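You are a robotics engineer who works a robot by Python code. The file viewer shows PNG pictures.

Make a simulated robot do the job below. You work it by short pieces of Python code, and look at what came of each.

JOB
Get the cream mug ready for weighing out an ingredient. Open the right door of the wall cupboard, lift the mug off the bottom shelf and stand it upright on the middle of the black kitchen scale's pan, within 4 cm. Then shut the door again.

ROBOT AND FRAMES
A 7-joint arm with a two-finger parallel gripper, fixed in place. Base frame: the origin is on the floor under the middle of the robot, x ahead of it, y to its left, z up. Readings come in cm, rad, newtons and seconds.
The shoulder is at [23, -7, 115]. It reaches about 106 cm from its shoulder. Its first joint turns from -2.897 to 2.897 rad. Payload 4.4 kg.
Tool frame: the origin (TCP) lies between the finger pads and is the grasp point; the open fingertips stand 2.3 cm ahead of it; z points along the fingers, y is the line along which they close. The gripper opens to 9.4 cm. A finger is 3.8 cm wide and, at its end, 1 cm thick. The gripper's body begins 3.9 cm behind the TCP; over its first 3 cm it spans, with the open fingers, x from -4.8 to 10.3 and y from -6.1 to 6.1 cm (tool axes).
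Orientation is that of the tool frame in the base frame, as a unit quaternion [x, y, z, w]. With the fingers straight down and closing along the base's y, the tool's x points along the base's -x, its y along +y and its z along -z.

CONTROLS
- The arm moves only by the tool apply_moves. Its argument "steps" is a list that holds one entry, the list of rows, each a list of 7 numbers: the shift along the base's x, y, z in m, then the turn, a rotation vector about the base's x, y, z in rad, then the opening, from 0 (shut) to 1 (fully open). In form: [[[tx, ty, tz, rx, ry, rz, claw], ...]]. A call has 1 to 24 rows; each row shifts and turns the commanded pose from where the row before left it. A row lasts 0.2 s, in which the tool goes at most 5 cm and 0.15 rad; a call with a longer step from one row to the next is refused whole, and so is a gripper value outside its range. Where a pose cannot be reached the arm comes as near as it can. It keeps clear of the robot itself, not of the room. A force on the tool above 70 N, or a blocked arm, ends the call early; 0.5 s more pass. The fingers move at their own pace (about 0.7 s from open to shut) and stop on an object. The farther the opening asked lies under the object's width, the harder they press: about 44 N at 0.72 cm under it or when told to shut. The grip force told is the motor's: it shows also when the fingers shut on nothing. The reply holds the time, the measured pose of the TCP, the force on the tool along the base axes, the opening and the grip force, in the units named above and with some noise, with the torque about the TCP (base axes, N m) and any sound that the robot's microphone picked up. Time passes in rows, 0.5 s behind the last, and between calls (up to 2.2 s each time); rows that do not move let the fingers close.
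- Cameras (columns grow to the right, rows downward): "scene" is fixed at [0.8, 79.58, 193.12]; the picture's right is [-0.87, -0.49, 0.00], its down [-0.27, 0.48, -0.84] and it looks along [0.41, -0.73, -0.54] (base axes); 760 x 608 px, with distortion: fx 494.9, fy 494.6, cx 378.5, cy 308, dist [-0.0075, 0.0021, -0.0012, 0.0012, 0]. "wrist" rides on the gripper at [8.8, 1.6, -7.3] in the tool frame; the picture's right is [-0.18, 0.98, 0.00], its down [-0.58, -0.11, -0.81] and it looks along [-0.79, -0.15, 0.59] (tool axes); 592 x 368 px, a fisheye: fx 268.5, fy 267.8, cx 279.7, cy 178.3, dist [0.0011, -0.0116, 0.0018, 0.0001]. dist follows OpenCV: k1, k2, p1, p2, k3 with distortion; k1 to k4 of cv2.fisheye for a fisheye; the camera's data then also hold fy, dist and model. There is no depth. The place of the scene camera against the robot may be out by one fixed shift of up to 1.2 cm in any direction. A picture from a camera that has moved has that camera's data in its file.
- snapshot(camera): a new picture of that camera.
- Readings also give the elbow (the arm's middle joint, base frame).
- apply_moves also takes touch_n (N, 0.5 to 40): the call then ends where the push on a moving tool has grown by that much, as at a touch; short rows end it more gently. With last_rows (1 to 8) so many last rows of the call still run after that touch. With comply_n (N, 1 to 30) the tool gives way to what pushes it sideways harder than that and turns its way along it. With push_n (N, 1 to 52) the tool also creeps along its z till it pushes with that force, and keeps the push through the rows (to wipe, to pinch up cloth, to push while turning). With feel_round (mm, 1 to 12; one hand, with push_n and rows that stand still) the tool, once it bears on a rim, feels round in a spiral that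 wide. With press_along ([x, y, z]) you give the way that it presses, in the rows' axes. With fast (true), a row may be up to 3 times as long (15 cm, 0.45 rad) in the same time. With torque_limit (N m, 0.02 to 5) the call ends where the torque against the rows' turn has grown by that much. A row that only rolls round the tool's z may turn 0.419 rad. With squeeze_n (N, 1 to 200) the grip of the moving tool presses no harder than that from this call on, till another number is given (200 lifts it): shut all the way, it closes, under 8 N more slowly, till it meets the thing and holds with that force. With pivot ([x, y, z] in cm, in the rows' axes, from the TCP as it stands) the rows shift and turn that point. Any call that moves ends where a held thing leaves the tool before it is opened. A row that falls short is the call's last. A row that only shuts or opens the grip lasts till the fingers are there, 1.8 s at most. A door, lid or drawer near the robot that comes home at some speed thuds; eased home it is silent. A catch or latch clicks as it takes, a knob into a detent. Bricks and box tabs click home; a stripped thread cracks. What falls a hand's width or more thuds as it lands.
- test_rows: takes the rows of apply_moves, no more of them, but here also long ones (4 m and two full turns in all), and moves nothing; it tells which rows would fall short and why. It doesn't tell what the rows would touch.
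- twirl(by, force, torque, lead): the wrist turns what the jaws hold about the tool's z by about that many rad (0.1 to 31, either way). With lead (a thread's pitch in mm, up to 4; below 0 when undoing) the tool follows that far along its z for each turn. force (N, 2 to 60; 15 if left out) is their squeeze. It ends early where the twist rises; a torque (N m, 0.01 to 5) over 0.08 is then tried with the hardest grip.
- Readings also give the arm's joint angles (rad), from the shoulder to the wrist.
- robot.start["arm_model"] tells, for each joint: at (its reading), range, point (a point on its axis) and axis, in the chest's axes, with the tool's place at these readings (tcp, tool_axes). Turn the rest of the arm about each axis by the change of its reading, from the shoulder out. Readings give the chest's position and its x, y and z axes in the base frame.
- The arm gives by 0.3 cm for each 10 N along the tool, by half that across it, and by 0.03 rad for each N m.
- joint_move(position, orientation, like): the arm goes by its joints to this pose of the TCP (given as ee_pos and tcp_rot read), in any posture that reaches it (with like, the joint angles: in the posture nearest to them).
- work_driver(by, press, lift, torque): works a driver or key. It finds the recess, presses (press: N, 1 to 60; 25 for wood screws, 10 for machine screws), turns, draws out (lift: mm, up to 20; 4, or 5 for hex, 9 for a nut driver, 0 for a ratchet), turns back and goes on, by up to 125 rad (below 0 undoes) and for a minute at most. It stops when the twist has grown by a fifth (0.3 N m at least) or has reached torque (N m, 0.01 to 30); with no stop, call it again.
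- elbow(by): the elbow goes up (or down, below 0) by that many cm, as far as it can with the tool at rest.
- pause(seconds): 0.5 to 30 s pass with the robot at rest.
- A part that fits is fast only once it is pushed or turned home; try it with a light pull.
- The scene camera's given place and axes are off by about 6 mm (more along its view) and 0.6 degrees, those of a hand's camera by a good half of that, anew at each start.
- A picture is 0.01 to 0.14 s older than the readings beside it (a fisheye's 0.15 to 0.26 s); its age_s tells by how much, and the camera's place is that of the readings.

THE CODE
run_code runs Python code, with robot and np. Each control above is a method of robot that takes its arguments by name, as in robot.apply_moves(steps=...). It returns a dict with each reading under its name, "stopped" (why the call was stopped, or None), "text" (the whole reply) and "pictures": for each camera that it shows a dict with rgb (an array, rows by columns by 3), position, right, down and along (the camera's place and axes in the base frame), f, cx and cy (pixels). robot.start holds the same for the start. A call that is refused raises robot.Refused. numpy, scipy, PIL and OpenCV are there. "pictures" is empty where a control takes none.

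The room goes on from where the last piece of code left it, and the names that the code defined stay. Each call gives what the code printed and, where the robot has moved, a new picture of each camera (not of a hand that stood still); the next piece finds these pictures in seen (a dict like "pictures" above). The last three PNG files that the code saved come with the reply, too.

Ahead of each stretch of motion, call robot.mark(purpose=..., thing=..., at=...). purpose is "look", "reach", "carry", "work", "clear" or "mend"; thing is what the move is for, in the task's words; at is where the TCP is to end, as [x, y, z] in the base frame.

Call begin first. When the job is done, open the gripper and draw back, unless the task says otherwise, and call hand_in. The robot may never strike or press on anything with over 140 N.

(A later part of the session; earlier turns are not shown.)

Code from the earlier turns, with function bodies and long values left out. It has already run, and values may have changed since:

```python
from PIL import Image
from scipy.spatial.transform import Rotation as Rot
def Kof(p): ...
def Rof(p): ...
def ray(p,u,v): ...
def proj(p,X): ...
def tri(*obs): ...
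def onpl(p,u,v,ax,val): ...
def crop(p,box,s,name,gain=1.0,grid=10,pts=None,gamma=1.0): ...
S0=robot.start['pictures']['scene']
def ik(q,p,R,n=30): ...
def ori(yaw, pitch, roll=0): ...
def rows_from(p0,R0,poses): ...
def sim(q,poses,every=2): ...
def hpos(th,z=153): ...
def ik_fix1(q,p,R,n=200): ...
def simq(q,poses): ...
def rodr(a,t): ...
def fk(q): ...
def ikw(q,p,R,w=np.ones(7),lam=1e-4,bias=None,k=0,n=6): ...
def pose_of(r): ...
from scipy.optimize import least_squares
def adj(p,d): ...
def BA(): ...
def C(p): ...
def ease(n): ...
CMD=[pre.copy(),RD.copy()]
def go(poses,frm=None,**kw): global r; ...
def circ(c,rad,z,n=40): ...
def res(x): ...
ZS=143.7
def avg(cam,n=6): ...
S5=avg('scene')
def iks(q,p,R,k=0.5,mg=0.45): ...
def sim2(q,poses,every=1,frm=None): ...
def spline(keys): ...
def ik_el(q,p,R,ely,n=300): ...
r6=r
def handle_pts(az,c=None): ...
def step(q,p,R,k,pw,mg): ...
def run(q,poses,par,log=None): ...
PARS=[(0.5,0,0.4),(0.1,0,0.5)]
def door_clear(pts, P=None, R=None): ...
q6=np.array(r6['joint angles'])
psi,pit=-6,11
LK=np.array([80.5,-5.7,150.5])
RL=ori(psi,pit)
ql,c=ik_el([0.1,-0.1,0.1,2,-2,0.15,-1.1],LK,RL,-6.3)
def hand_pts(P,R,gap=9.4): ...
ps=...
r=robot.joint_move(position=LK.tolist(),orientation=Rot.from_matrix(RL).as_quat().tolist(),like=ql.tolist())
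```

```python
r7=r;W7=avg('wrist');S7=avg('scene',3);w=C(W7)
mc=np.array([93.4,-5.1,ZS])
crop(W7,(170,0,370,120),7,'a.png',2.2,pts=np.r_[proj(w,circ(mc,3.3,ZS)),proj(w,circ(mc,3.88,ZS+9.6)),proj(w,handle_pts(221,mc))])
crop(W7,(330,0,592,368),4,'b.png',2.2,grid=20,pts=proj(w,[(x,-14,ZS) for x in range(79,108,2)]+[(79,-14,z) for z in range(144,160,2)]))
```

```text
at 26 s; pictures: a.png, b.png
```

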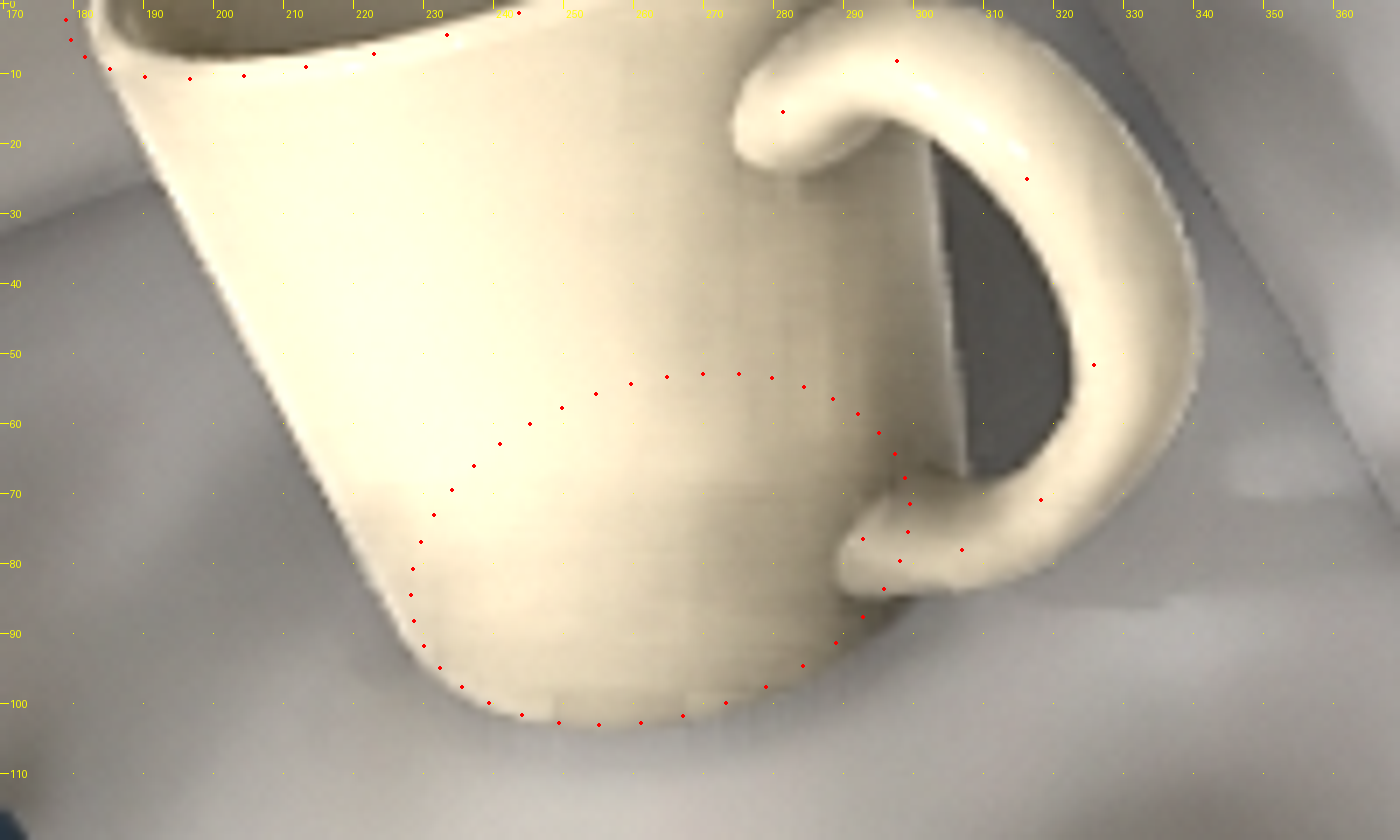

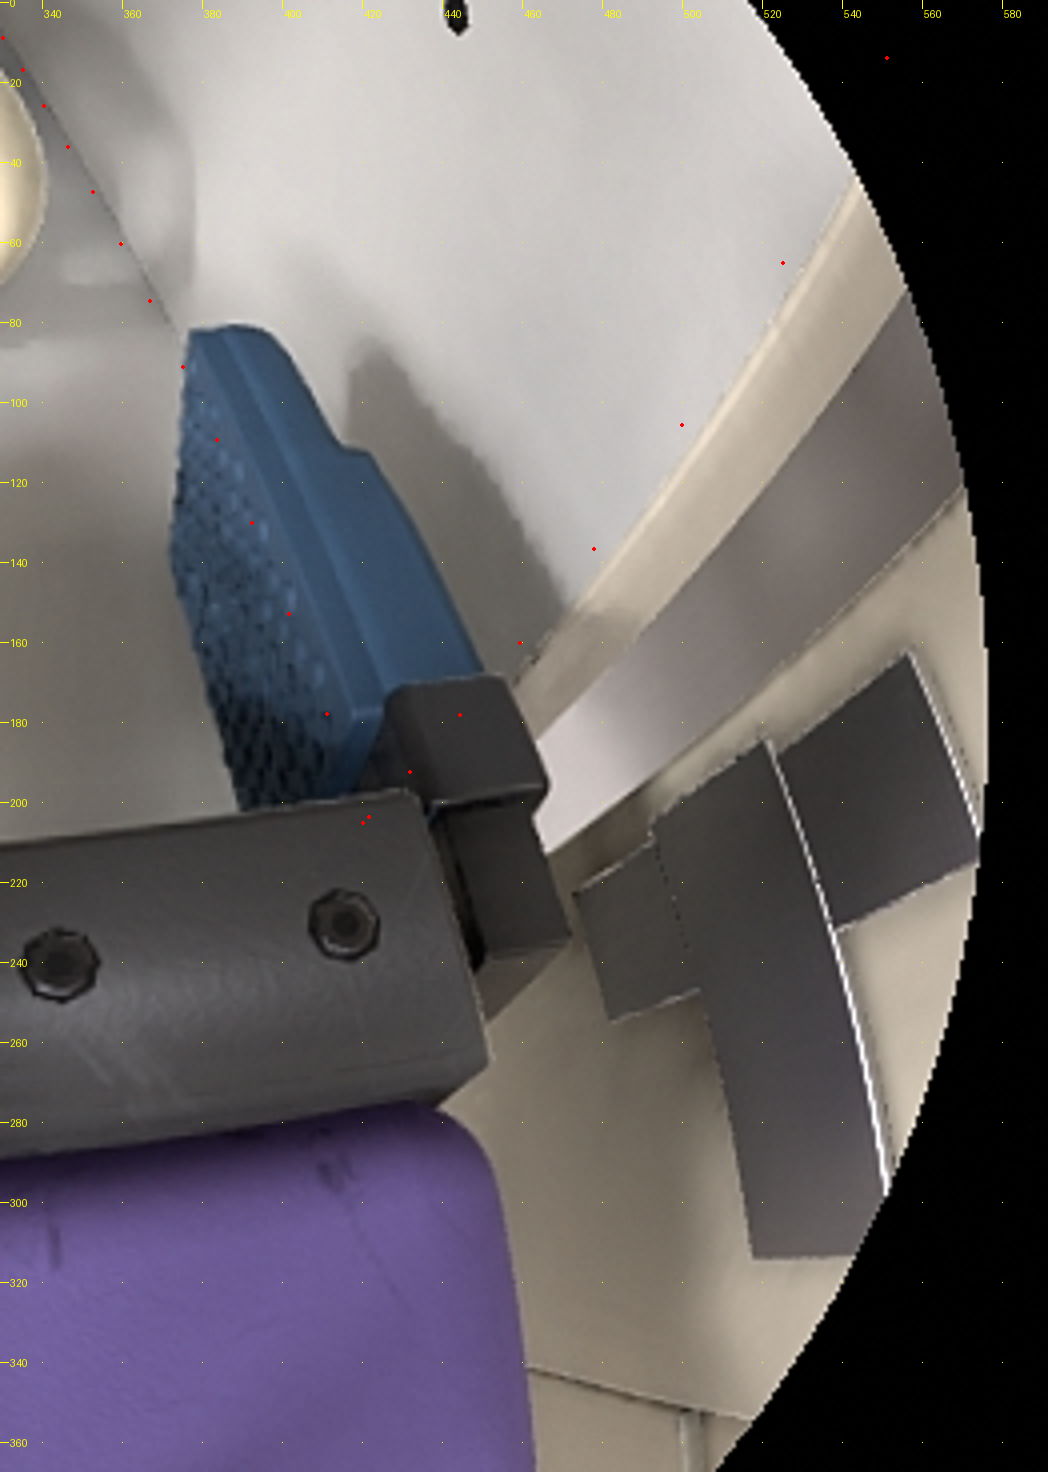

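```python
print('shaker top',tri((C(S5),199.5,201),(w,102,85)))
print('handle tip',tri((C(S5),249.2,192.5),(w,327,42)))
mc=np.array([93.5,-5.25]);az0=223
u=lambda a:np.array([np.cos(np.radians(a)),np.sin(np.radians(a))])
Cr=mc-1.2*u(az0);fw=u(psi);lf=u(psi+90);ZG=149.9
ENT=np.array([87.45,-6.65,ZG])
ent=spline([(0,*LK,psi,pit,1),(1,81.3,-5.9,150.4,psi,pit,1),(3,84.6,-6.5,150.05,psi,pit,1),(5,87.0,-6.65,ZG,psi,pit,1),(6,*ENT,psi,pit,1)])
hp0=Cr+8.4*u(az0);back=(hp0-ENT[:2])@fw;print('handle ahead of TCP',back,'lateral',(hp0-ENT[:2])@lf)
sw=[]
for a,gp in zip([223,219,214,208,202,196,190,185,180,176],[9.35,9.35,8.8,8.0,7.1,6.1,5.1,4.2,3.4,2.7]):
    hp=Cr+8.4*u(a);T=hp-back*fw+lf*(gp/2-0.62);m=Cr+1.2*u(a)
    ltip=T+2.62*fw+lf*gp/2;rtip=T+2.62*fw-lf*gp/2
    print(a,T.round(2),gp,'tips to mug',round(np.linalg.norm(ltip-m)-3.85,2),round(np.linalg.norm(rtip-m)-3.85,2),'left side y',round((T-3*fw+lf*max(gp/2+1.4,5.5))[1],1))
    sw.append((np.r_[T,ZG],RL,min(1,gp/9.35)))
log=[];run(r7['joint angles'],ent+sw,PARS[0],log);print(min(door_clear(l[2]) for l in log),log[-1][1].round(2))
print(robot.test_rows(steps=[rows_from(*CMD,ent+sw)])['text'])
```

```text
shaker top (array([ 89.07,   5.28, 151.71]), [0.17, 0.17])
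handle tip (array([ 88.6 , -10.12, 149.44]), [0.26, 0.26])
handle ahead of TCP 1.1468926096716767 lateral -3.409181121319073
223 [87.52 -6.01] 9.35 tips to mug 0.78 3.02 left side y 0.3
219 [87.13 -5.57] 9.35 tips to mug 1.28 2.91 left side y 0.8
214 [86.67 -5.25] 8.8 tips to mug 1.53 2.77 left side y 0.8
208 [86.17 -4.89] 8.0 tips to mug 1.76 2.62 left side y 0.9
202 [85.75 -4.54] 7.1 tips to mug 1.93 2.46 left side y 1.2
196 [85.42 -4.21] 6.1 tips to mug 2.05 2.32 left side y 1.6
190 [85.17 -3.85] 5.1 tips to mug 2.14 2.19 left side y 1.9
185 [85.02 -3.57] 4.2 tips to mug 2.16 2.09 left side y 2.2
180 [84.95 -3.24] 3.4 tips to mug 2.19 2.0 left side y 2.5
176 [84.93 -3.  ] 2.7 tips to mug 2.16 1.94 left side y 2.8
7.477605259951201 [ 0.06  0.    0.19  1.87 -1.99  0.25 -1.1 ]
every row is in reach
at 26 s; pictures: scene, wrist
```

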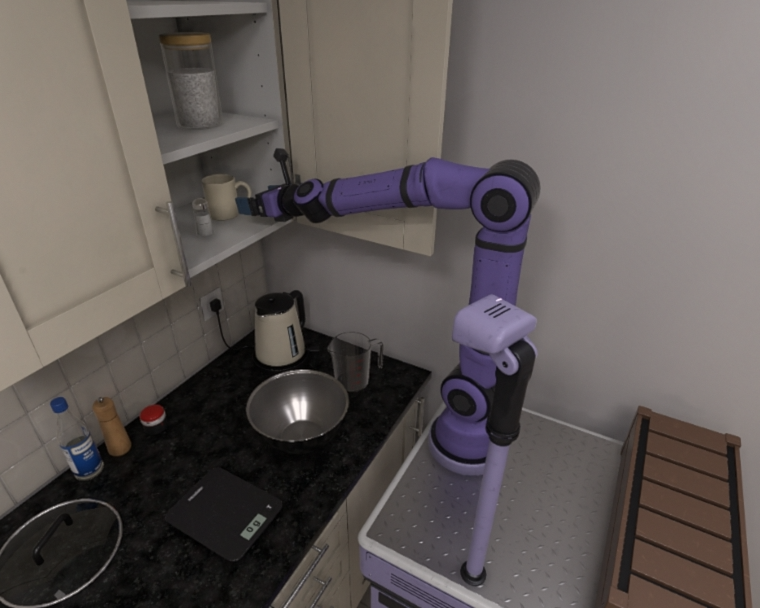

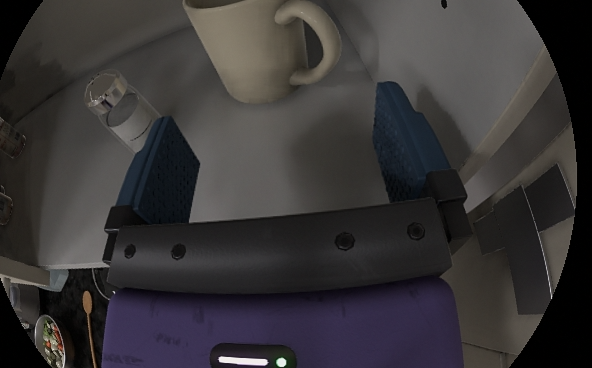

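```python
ENT=np.array([87.7,-6.5,ZG])
ent=spline([(0,*LK,psi,pit,1),(1,81.3,-5.9,150.4,psi,pit,1),(3,84.6,-6.4,150.05,psi,pit,1),(5,87.1,-6.5,ZG,psi,pit,1),(6,*ENT,psi,pit,1)])
go(ent)
```

```text
t: 27.6
ee_pos: [87.63, -6.63, 149.86]
tcp_rot: [0.77, -0.04, 0.636, 0.033]
wrist_force: [0.1, -0.5, -0.1]
wrist_torque: [-0.01, 0.0, -0.01]
finger_gap: 9.35
finger_force: 0.0
joint angles: [0.11, 0.051, 0.164, 1.815, -2.14, 0.188, -0.972]
elbow: [29.22, -7.15, 161.53]
joints allow a turn about the tool's z of: [4.014, -2.094]
chest position: [23.17, 0.03, 114.91]
chest axes: [[1.0, 0.0, -0.0012], [0.0, 1.0, 0.0002], [0.0012, -0.0002, 1.0]]
at 28 s; pictures: scene, wrist
```

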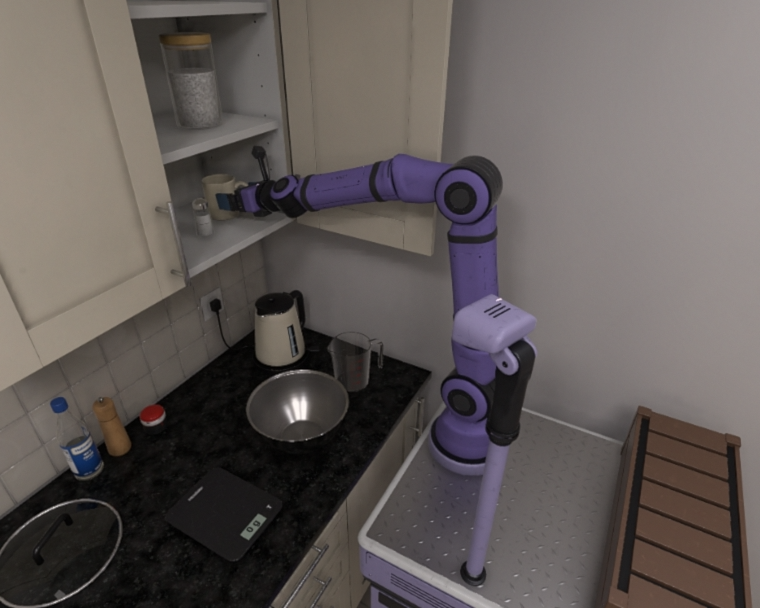

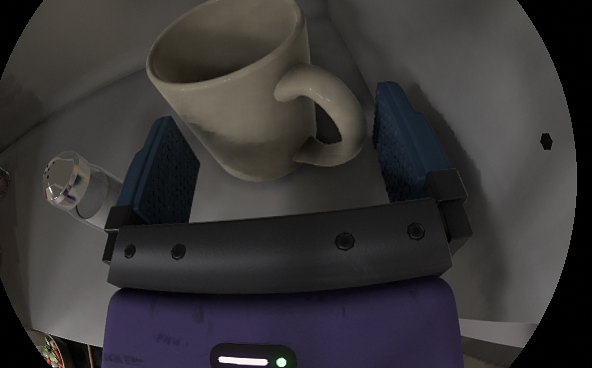

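```python
r8=r;W8=avg('wrist',4);w8=C(W8);mc3=np.r_[mc,ZS]
crop(W8,(135,0,405,200),5,'a.png',1.8,pts=np.r_[proj(w8,circ(mc,3.3,ZS)),proj(w8,circ(mc,3.88,ZS+9.6)),proj(w8,handle_pts(223,mc3))])
print(handle_pts(223,mc3).round(1))
```

```text
[[ 90.7  -7.9 151.1]
 [ 89.6  -8.9 152. ]
 [ 88.7  -9.7 151.2]
 [ 88.3 -10.1 149.3]
 [ 88.9  -9.6 147.2]
 [ 89.7  -8.8 145.9]
 [ 90.8  -7.8 145.4]]
at 28 s; pictures: a.png
```

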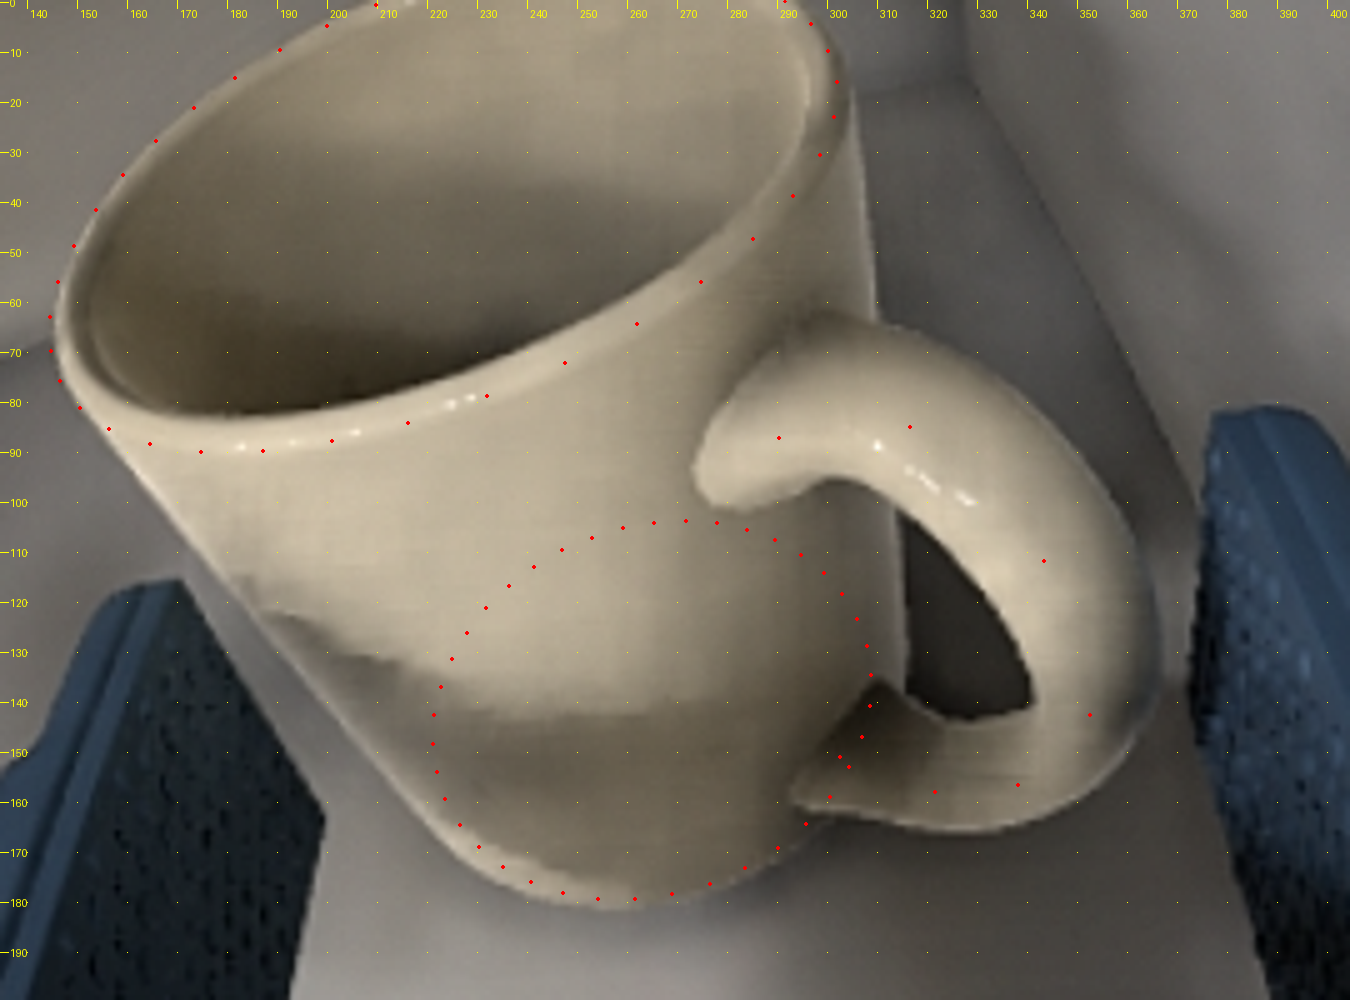

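```python
back=0.72;sw=[]
for a,gp in zip([223,219,214,208,202,196,190,185,180,176],[9.35,9.35,8.8,8.0,7.1,6.1,5.1,4.2,3.4,2.8]):
    hp=Cr+8.4*u(a);T=hp-back*fw+lf*(gp/2-0.68)
    sw.append((np.r_[T,ZG],RL,min(1,gp/9.35)))
print([p[0].round(2).tolist() for p in sw])
go(sw)
```

```text
[[87.94, -6.11, 149.9], [87.55, -5.67, 149.9], [87.09, -5.35, 149.9], [86.59, -5.0, 149.9], [86.17, -4.65, 149.9], [85.83, -4.31, 149.9], [85.58, -3.96, 149.9], [85.44, -3.68, 149.9], [85.37, -3.34, 149.9], [85.36, -3.05, 149.9]]
t: 30.2
ee_pos: [85.46, -3.0, 149.85]
tcp_rot: [0.771, -0.041, 0.634, 0.032]
wrist_force: [0.1, 0.6, 0.0]
wrist_torque: [-0.02, 0.03, 0.0]
finger_gap: 5.02
finger_force: 0.0
joint angles: [0.058, 0.009, 0.187, 1.861, -1.974, 0.25, -1.11]
elbow: [27.63, -6.61, 161.4]
joints allow a turn about the tool's z of: [4.014, -1.92]
chest position: [23.17, 0.04, 114.91]
chest axes: [[1.0, 0.0, -0.0012], [0.0, 1.0, 0.0002], [0.0012, -0.0002, 1.0]]
at 30 s; pictures: scene, wrist
```

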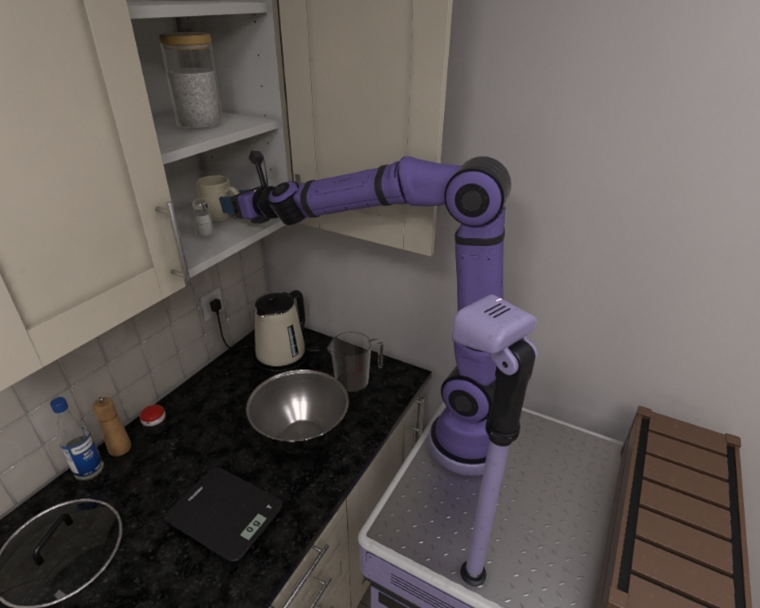

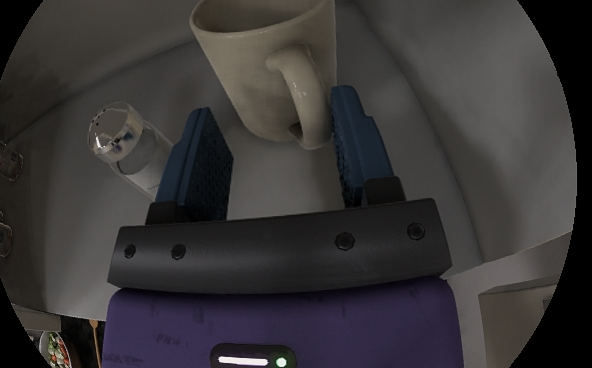

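```python
x=robot.snapshot(camera='wrist');print(x['text'])
W9=avg('wrist',3)
x=robot.snapshot(camera='wrist');print(x['text'])
W9=x['pictures']['wrist']
crop(W9,(150,0,420,220),5,'a.png',1.8)
```

```text
taken
taken
at 31 s; pictures: a.png
```

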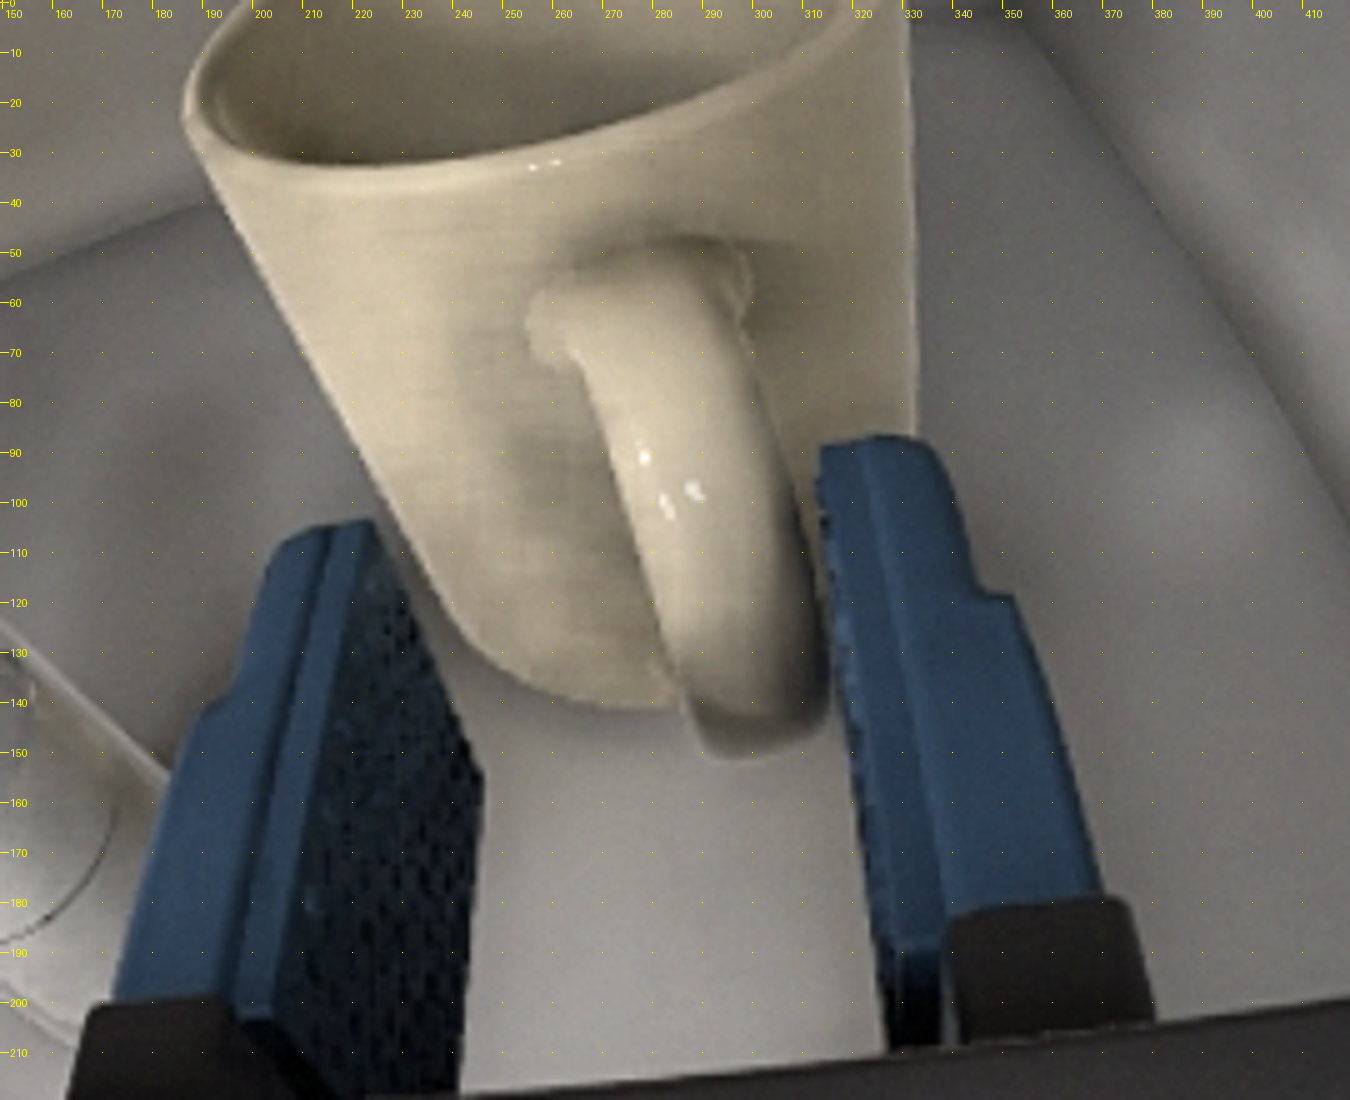

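```python
W9=avg('wrist',4);S9=avg('scene',3);w9=C(W9)
PROF=np.array([[np.linalg.norm(p[:2]-mc),p[2]-ZS] for p in handle_pts(223,mc3)])
def mug_pts(c,az,z=ZS):
    return np.r_[circ(c,3.35,z),circ(c,3.88,z+9.6),np.c_[np.array(c)[:2]+PROF[:,:1]*u(az),z+PROF[:,1]]]
crop(W9,(150,0,420,220),5,'a.png',1.8,pts=proj(w9,mug_pts([93.7,-4.3],180)))
print(W9['position'])
```

```text
[ 79.82  -4.11 160.  ]
at 31 s; pictures: a.png
```

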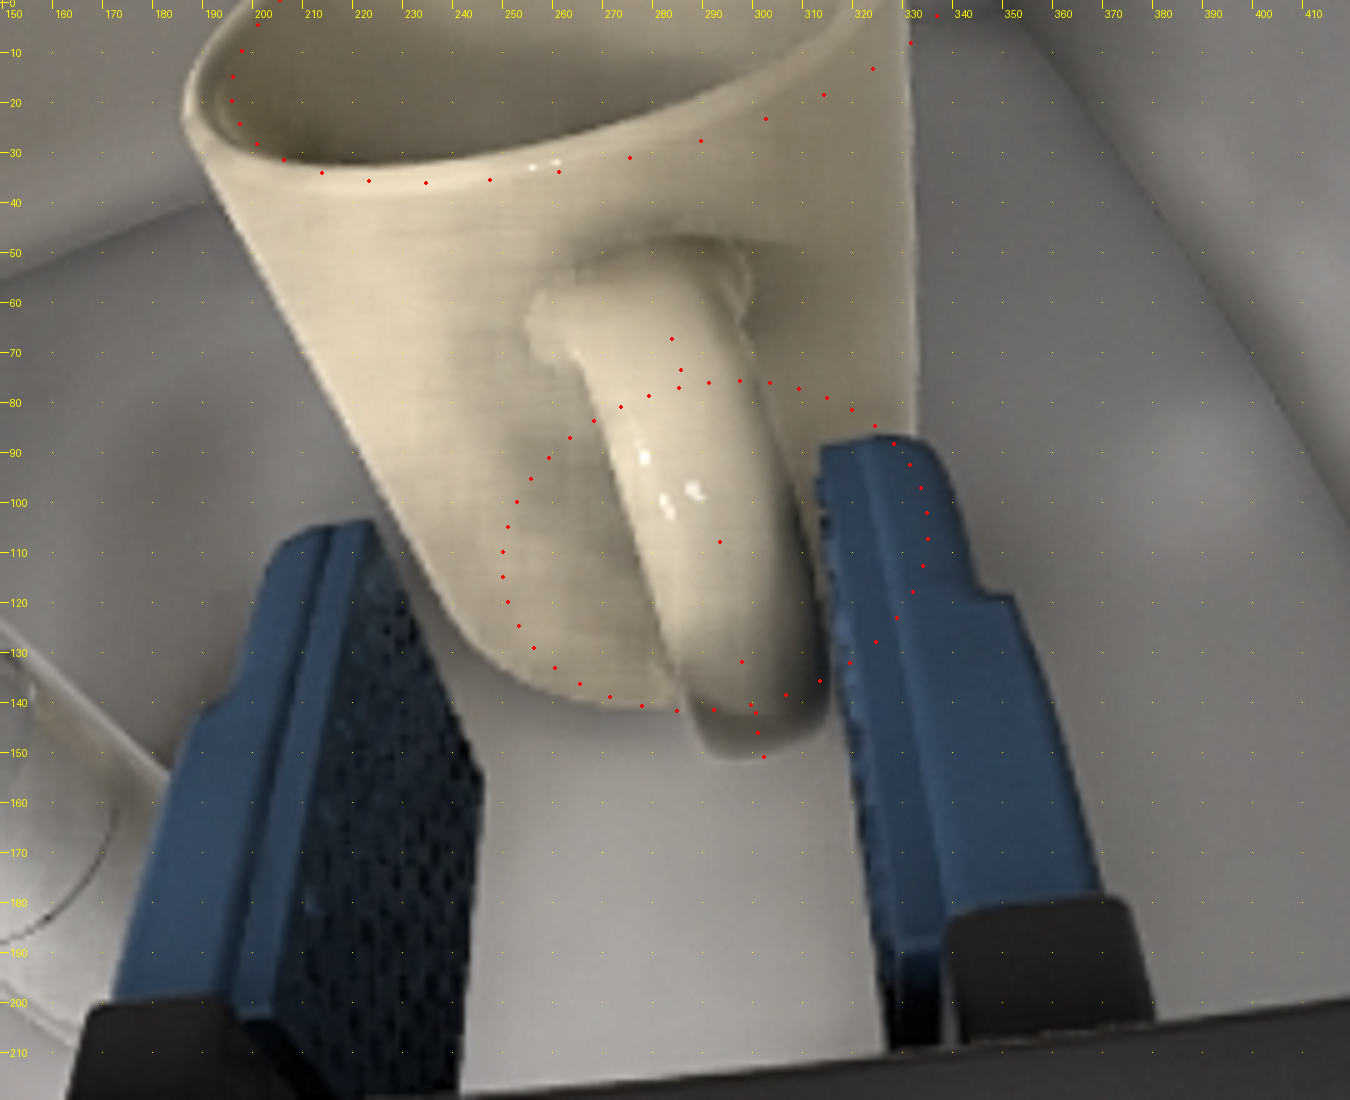

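```python
G=np.array([86.9,-2.85,ZG]);a=CMD[0]
poses=[(a+(G-a)*s_,RL,0.40) for s_ in (0.3,0.75,1.0)]+[(G,RL,0)]
go(poses,squeeze_n=60)
```

```text
t: 32.4
ee_pos: [86.87, -2.74, 149.79]
tcp_rot: [0.771, -0.039, 0.634, 0.034]
wrist_force: [0.1, 0.5, 0.9]
wrist_torque: [0.04, -0.01, 0.0]
finger_gap: 1.37
finger_force: 44.5
joint angles: [0.052, 0.04, 0.188, 1.826, -1.948, 0.257, -1.145]
elbow: [28.89, -6.44, 161.43]
joints allow a turn about the tool's z of: [4.014, -1.92]
chest position: [23.17, 0.04, 114.91]
chest axes: [[1.0, 0.0, -0.0012], [0.0, 1.0, 0.0002], [0.0012, -0.0002, 1.0]]
at 32 s; pictures: scene, wrist
```

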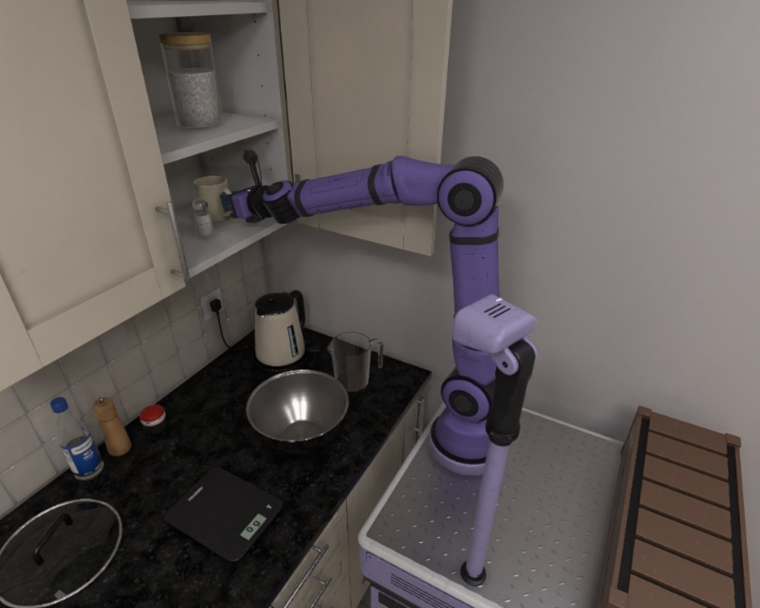

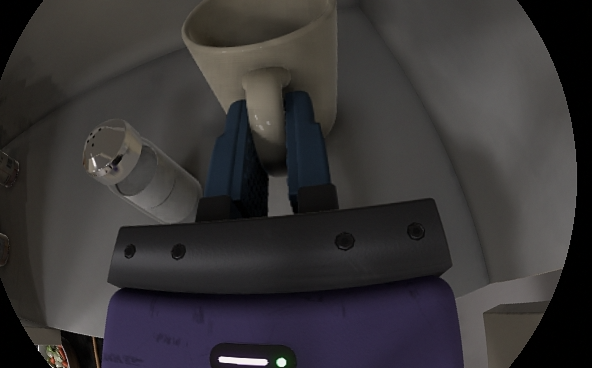

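```python
r10=r;W10=avg('wrist',3);S10=seen['scene']
robot.mark(purpose='carry',thing='cream mug',at=[60,36.5,98.7])
poses=spline([(0,*G,psi,pit,0),(1,86.9,-2.85,150.3,psi,pit,0),(3,86.0,-2.85,151.2,psi,pit,0),(5,83.6,-2.85,151.6,psi,pit,0),(6,83,-2.85,151.7,psi,pit,0)])
go(poses)
W11=avg('wrist',3)
a=np.hstack([W10['rgb'][0:230,160:360],W11['rgb'][0:230,160:360]]);Image.fromarray(np.clip(a*1.8,0,255).astype(np.uint8)).resize((1600,920),Image.BICUBIC).save('a.png')
S11=avg('scene',3);crop(S11,(180,140,320,250),8,'b.png',1.6)
```

```text
t: 34.0
ee_pos: [83.09, -3.04, 151.55]
tcp_rot: [0.771, -0.04, 0.635, 0.033]
wrist_force: [-0.7, -0.5, -2.1]
wrist_torque: [0.0, 0.19, 0.0]
finger_gap: 1.38
finger_force: 43.8
joint angles: [0.051, -0.047, 0.18, 1.876, -1.824, 0.236, -1.257]
elbow: [25.23, -6.67, 161.72]
joints allow a turn about the tool's z of: [4.189, -1.745]
chest position: [23.18, 0.04, 114.91]
chest axes: [[1.0, 0.0, -0.0012], [0.0, 1.0, 0.0002], [0.0012, -0.0002, 1.0]]
at 34 s; pictures: scene, wrist, a.png, b.png
```

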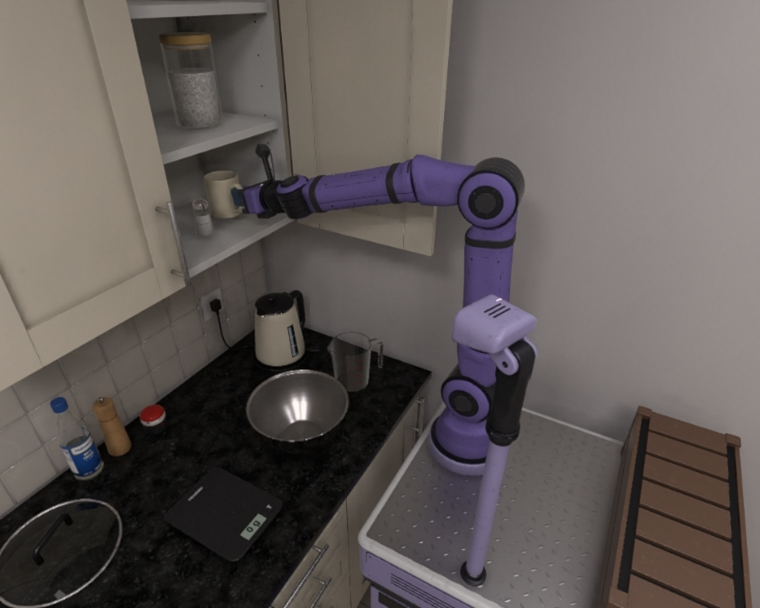

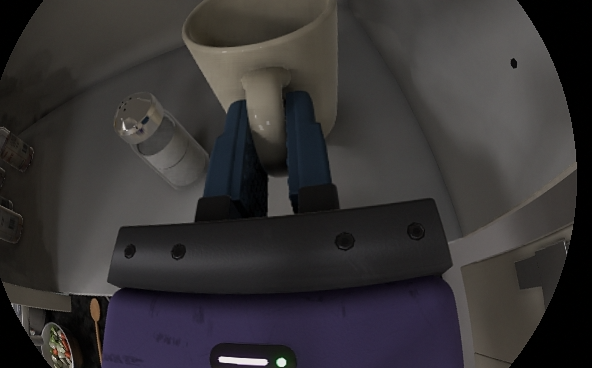

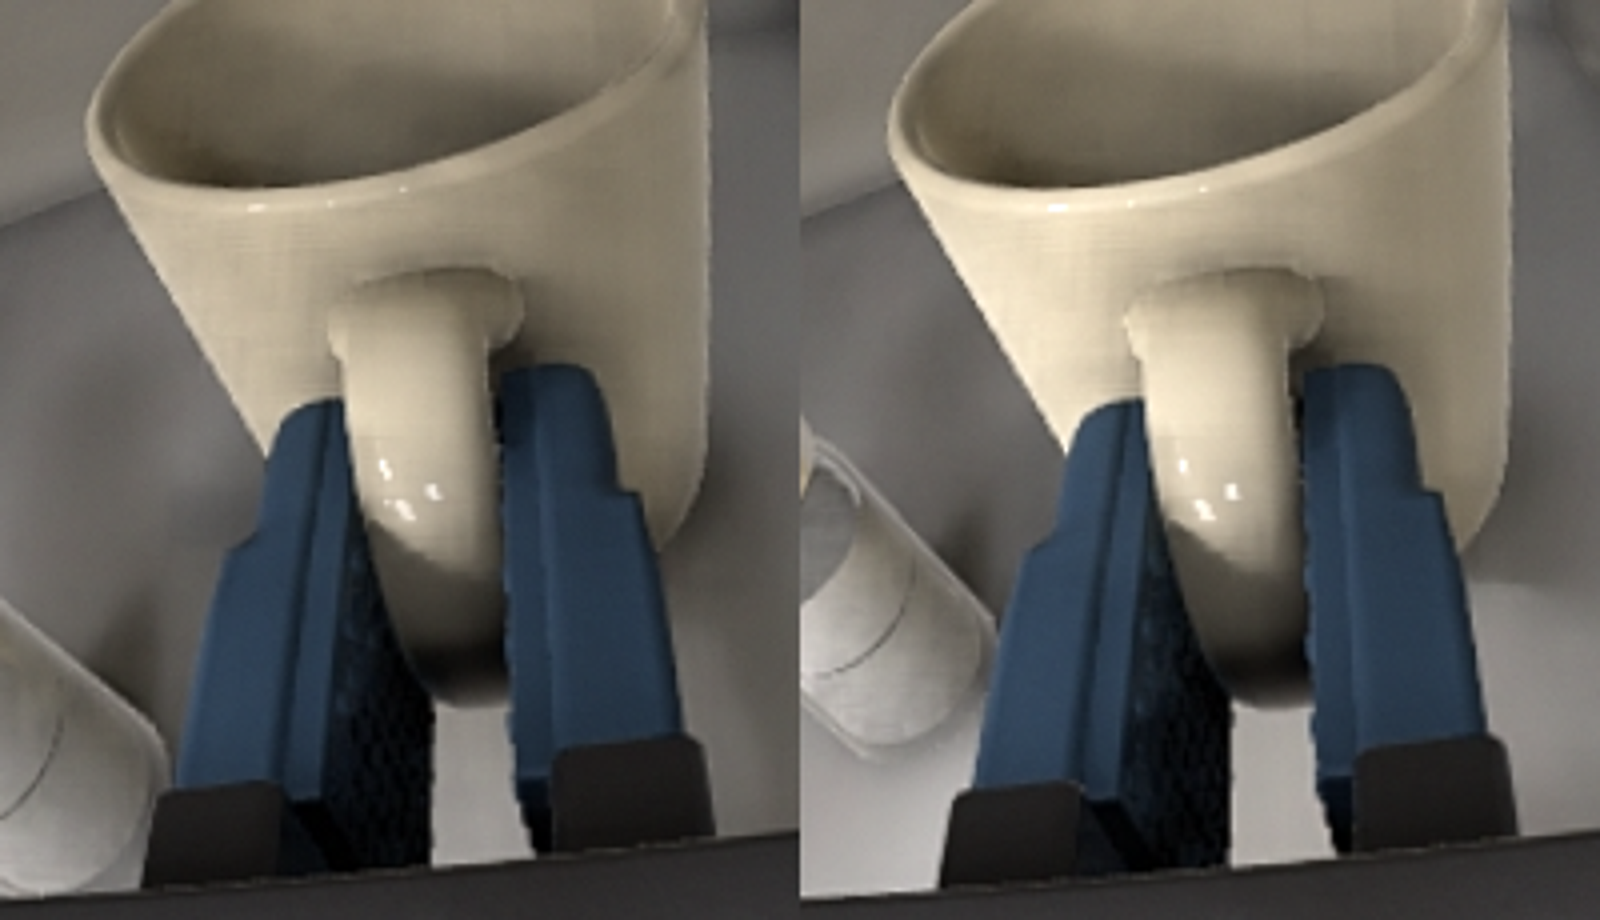

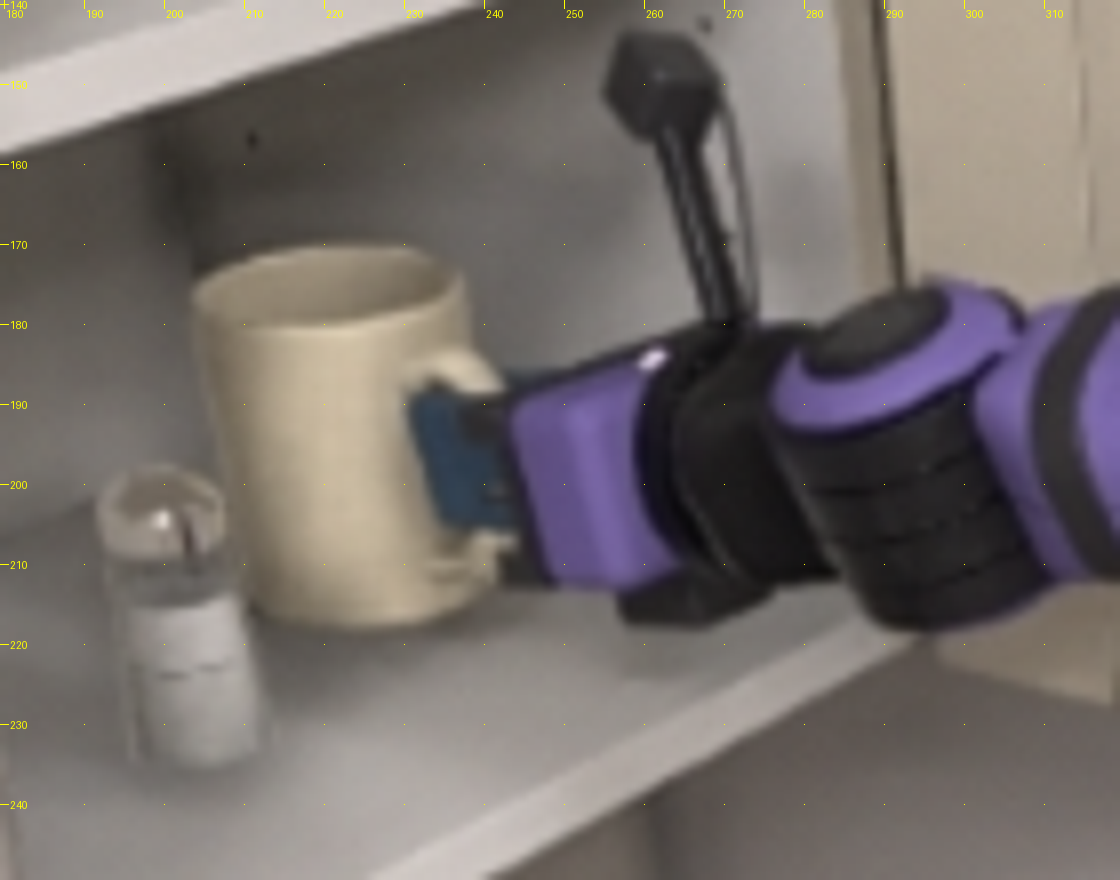

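```python
r11=r;w=C(W10)
rimpx=[(181.5,33),(186,18),(199,3),(190,46.5),(215,53),(245,51.5),(275,44),(305,32),(325,19)]
def res(x): 
    a=proj(w,circ(x,3.86,ZS+9.55,800));return [np.linalg.norm(a-p,axis=1).min() for p in rimpx]
f=least_squares(res,[94,-3.4],diff_step=1e-3);print(f.x,f.cost)
OFF=np.r_[f.x,ZS]-np.array(r10['ee_pos']);print('offset',OFF)
s=C(S0);cs=np.array([onpl(s,*uv,2,92.55) for uv in [(213,463),(286,502),(235,566),(160,517)]]);print(cs,cs.mean(0))
print('bowl rim',[onpl(s,*uv,2,101) for uv in [(247,410),(348,402),(298,371),(298,441)]])
print('lid',[onpl(s,*uv,2,91) for uv in [(121,530),(90,498),(70,595)]])
TG=np.array([66.9,35.9,92.55])-OFF;print(TG)
carry=spline([(0,83,-2.85,151.7,psi,pit,0),(1,81.5,-2.85,151.9,psi,pit,0),(4,71.5,-2.5,152.3,psi,pit,0),(6,64.5,0,152,psi,pit,0),(8,60,6.5,150,psi,pit,0),(11,58,18,143,psi,pit,0),(14,58.3,27.5,133,psi,pit,0),(17,59,33.3,120.5,psi,pit,0),(20,59.6,36,108.5,psi,pit,0),(22,TG[0],TG[1],103.3,psi,pit,0),(24,TG[0],TG[1],101.3,psi,pit,0)])
print(np.linalg.norm(np.array(rows_from(*CMD,carry))[:,:3],axis=1).round(3))
for par in PARS+[(0,1,0)]:
    log=[];run(r11['joint angles'],carry,par,log)
    print(' clear',round(min(door_clear(l[2]) for l in log),1),'emax',round(max(l[3] for l in log),3))
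    for i in (5,7,10,12,14,16,19,23):print('   ',log[i][0].round(0),log[i][1].round(2),log[i][2][3].round(0),log[i][2][5].round(0))
print(robot.test_rows(steps=[rows_from(*CMD,carry)])['text'])
```

```text
[94.03032462 -3.3170711 ] 0.7200656595621013
offset [ 7.16032462 -0.5770711  -6.09      ]
[[77.06 27.34 92.55]
 [54.1  27.29 92.55]
 [53.79 44.65 92.55]
 [76.37 44.44 92.55]] [65.33 35.93 92.55]
bowl rim [array([ 75.47,  14.85, 101.  ]), array([ 54.3 ,  -0.62, 101.  ]), array([ 73.44,  -4.31, 101.  ]), array([ 57.65,  16.79, 101.  ])]
lid [array([82.48, 50.45, 91.  ]), array([96.03, 48.61, 91.  ]), array([79.07, 64.84, 91.  ])]
[59.73967538 36.4770711  98.64      ]
[0.015 0.027 0.036 0.037 0.038 0.037 0.04  0.043 0.043 0.047 0.046 0.046 0.047 0.046 0.046 0.047 0.045 0.044 0.043 0.036 0.03  0.022 0.013 0.007]
 clear 9.7 emax 0.0
    [ 64.   0. 152.] [-0.   -0.45  0.22  2.19 -1.41  0.28 -1.58] [  7.  -6. 159.] [ 47.   2. 155.]
    [ 60.   6. 150.] [-0.03 -0.5   0.39  2.25 -1.36  0.43 -1.5 ] [  4.  -6. 158.] [ 43.   8. 153.]
    [ 58.  18. 143.] [ 0.05 -0.38  0.8   2.27 -1.48  0.7  -1.15] [  9.  -3. 159.] [ 41.  20. 146.]
    [ 58.  25. 137.] [ 0.13 -0.09  1.15  2.25 -1.62  1.06 -0.94] [ 21.  -3. 162.] [ 41.  27. 140.]
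    [ 58.  30. 129.] [-0.11  0.37  1.19  2.24 -1.8   1.54 -0.81] [ 41.  -1. 158.] [ 41.  32. 132.]
    [ 59.  33. 120.] [-0.33  0.6   1.02  2.22 -1.91  1.71 -0.68] [ 49.   5. 152.] [ 42.  35. 124.]
    [ 60.  36. 108.] [-0.55  0.81  0.76  2.16 -1.99  1.75 -0.48] [ 52.  14. 145.] [ 42.  38. 112.]
    [ 60.  36. 101.] [-0.71  0.9   0.55  2.12 -1.99  1.7  -0.34] [ 51.  20. 141.] [ 42.  38. 105.]
 clear 9.7 emax 0.0
    [ 64.   0. 152.] [-0.   -0.45  0.22  2.19 -1.41  0.28 -1.58] [  7.  -6. 159.] [ 47.   2. 155.]
    [ 60.   6. 150.] [-0.03 -0.5   0.39  2.25 -1.36  0.43 -1.5 ] [  4.  -6. 158.] [ 43.   8. 153.]
    [ 58.  18. 143.] [ 0.05 -0.38  0.8   2.27 -1.48  0.7  -1.15] [  9.  -3. 159.] [ 41.  20. 146.]
    [ 58.  25. 137.] [ 0.13 -0.09  1.15  2.25 -1.62  1.06 -0.94] [ 21.  -3. 162.] [ 41.  27. 140.]
    [ 58.  30. 129.] [-0.11  0.37  1.19  2.24 -1.8   1.54 -0.81] [ 41.  -1. 158.] [ 41.  32. 132.]
    [ 59.  33. 120.] [-0.32  0.6   1.03  2.22 -1.91  1.71 -0.68] [ 49.   5. 152.] [ 42.  35. 124.]
    [ 60.  36. 108.] [-0.5   0.85  0.82  2.16 -2.02  1.8  -0.51] [ 54.  13. 144.] [ 42.  38. 112.]
    [ 60.  36. 101.] [-0.61  0.96  0.68  2.12 -2.05  1.8  -0.39] [ 55.  18. 139.] [ 42.  38. 105.]
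 clear 9.7 emax 0.0
    [ 64.   0. 152.] [-0.   -0.45  0.22  2.19 -1.41  0.28 -1.58] [  7.  -6. 159.] [ 47.   2. 155.]
    [ 60.   6. 150.] [-0.03 -0.5   0.39  2.25 -1.36  0.43 -1.5 ] [  4.  -6. 158.] [ 43.   8. 153.]
    [ 58.  18. 143.] [ 0.05 -0.38  0.8   2.27 -1.48  0.7  -1.15] [  9.  -3. 159.] [ 41.  20. 146.]
    [ 58.  25. 137.] [ 0.13 -0.09  1.15  2.25 -1.62  1.06 -0.94] [ 21.  -3. 162.] [ 41.  27. 140.]
    [ 58.  30. 129.] [-0.11  0.37  1.19  2.24 -1.8   1.54 -0.81] [ 41.  -1. 158.] [ 41.  32. 132.]
    [ 59.  33. 120.] [-0.32  0.61  1.04  2.22 -1.92  1.72 -0.68] [ 49.   5. 152.] [ 42.  35. 124.]
    [ 60.  36. 108.] [-0.47  0.88  0.87  2.16 -2.04  1.84 -0.53] [ 55.  13. 143.] [ 42.  38. 112.]
    [ 60.  36. 101.] [-0.52  1.02  0.79  2.12 -2.11  1.89 -0.44] [ 57.  16. 137.] [ 42.  38. 105.]
every row is in reach
at 34 s; pictures: scene, wrist
```

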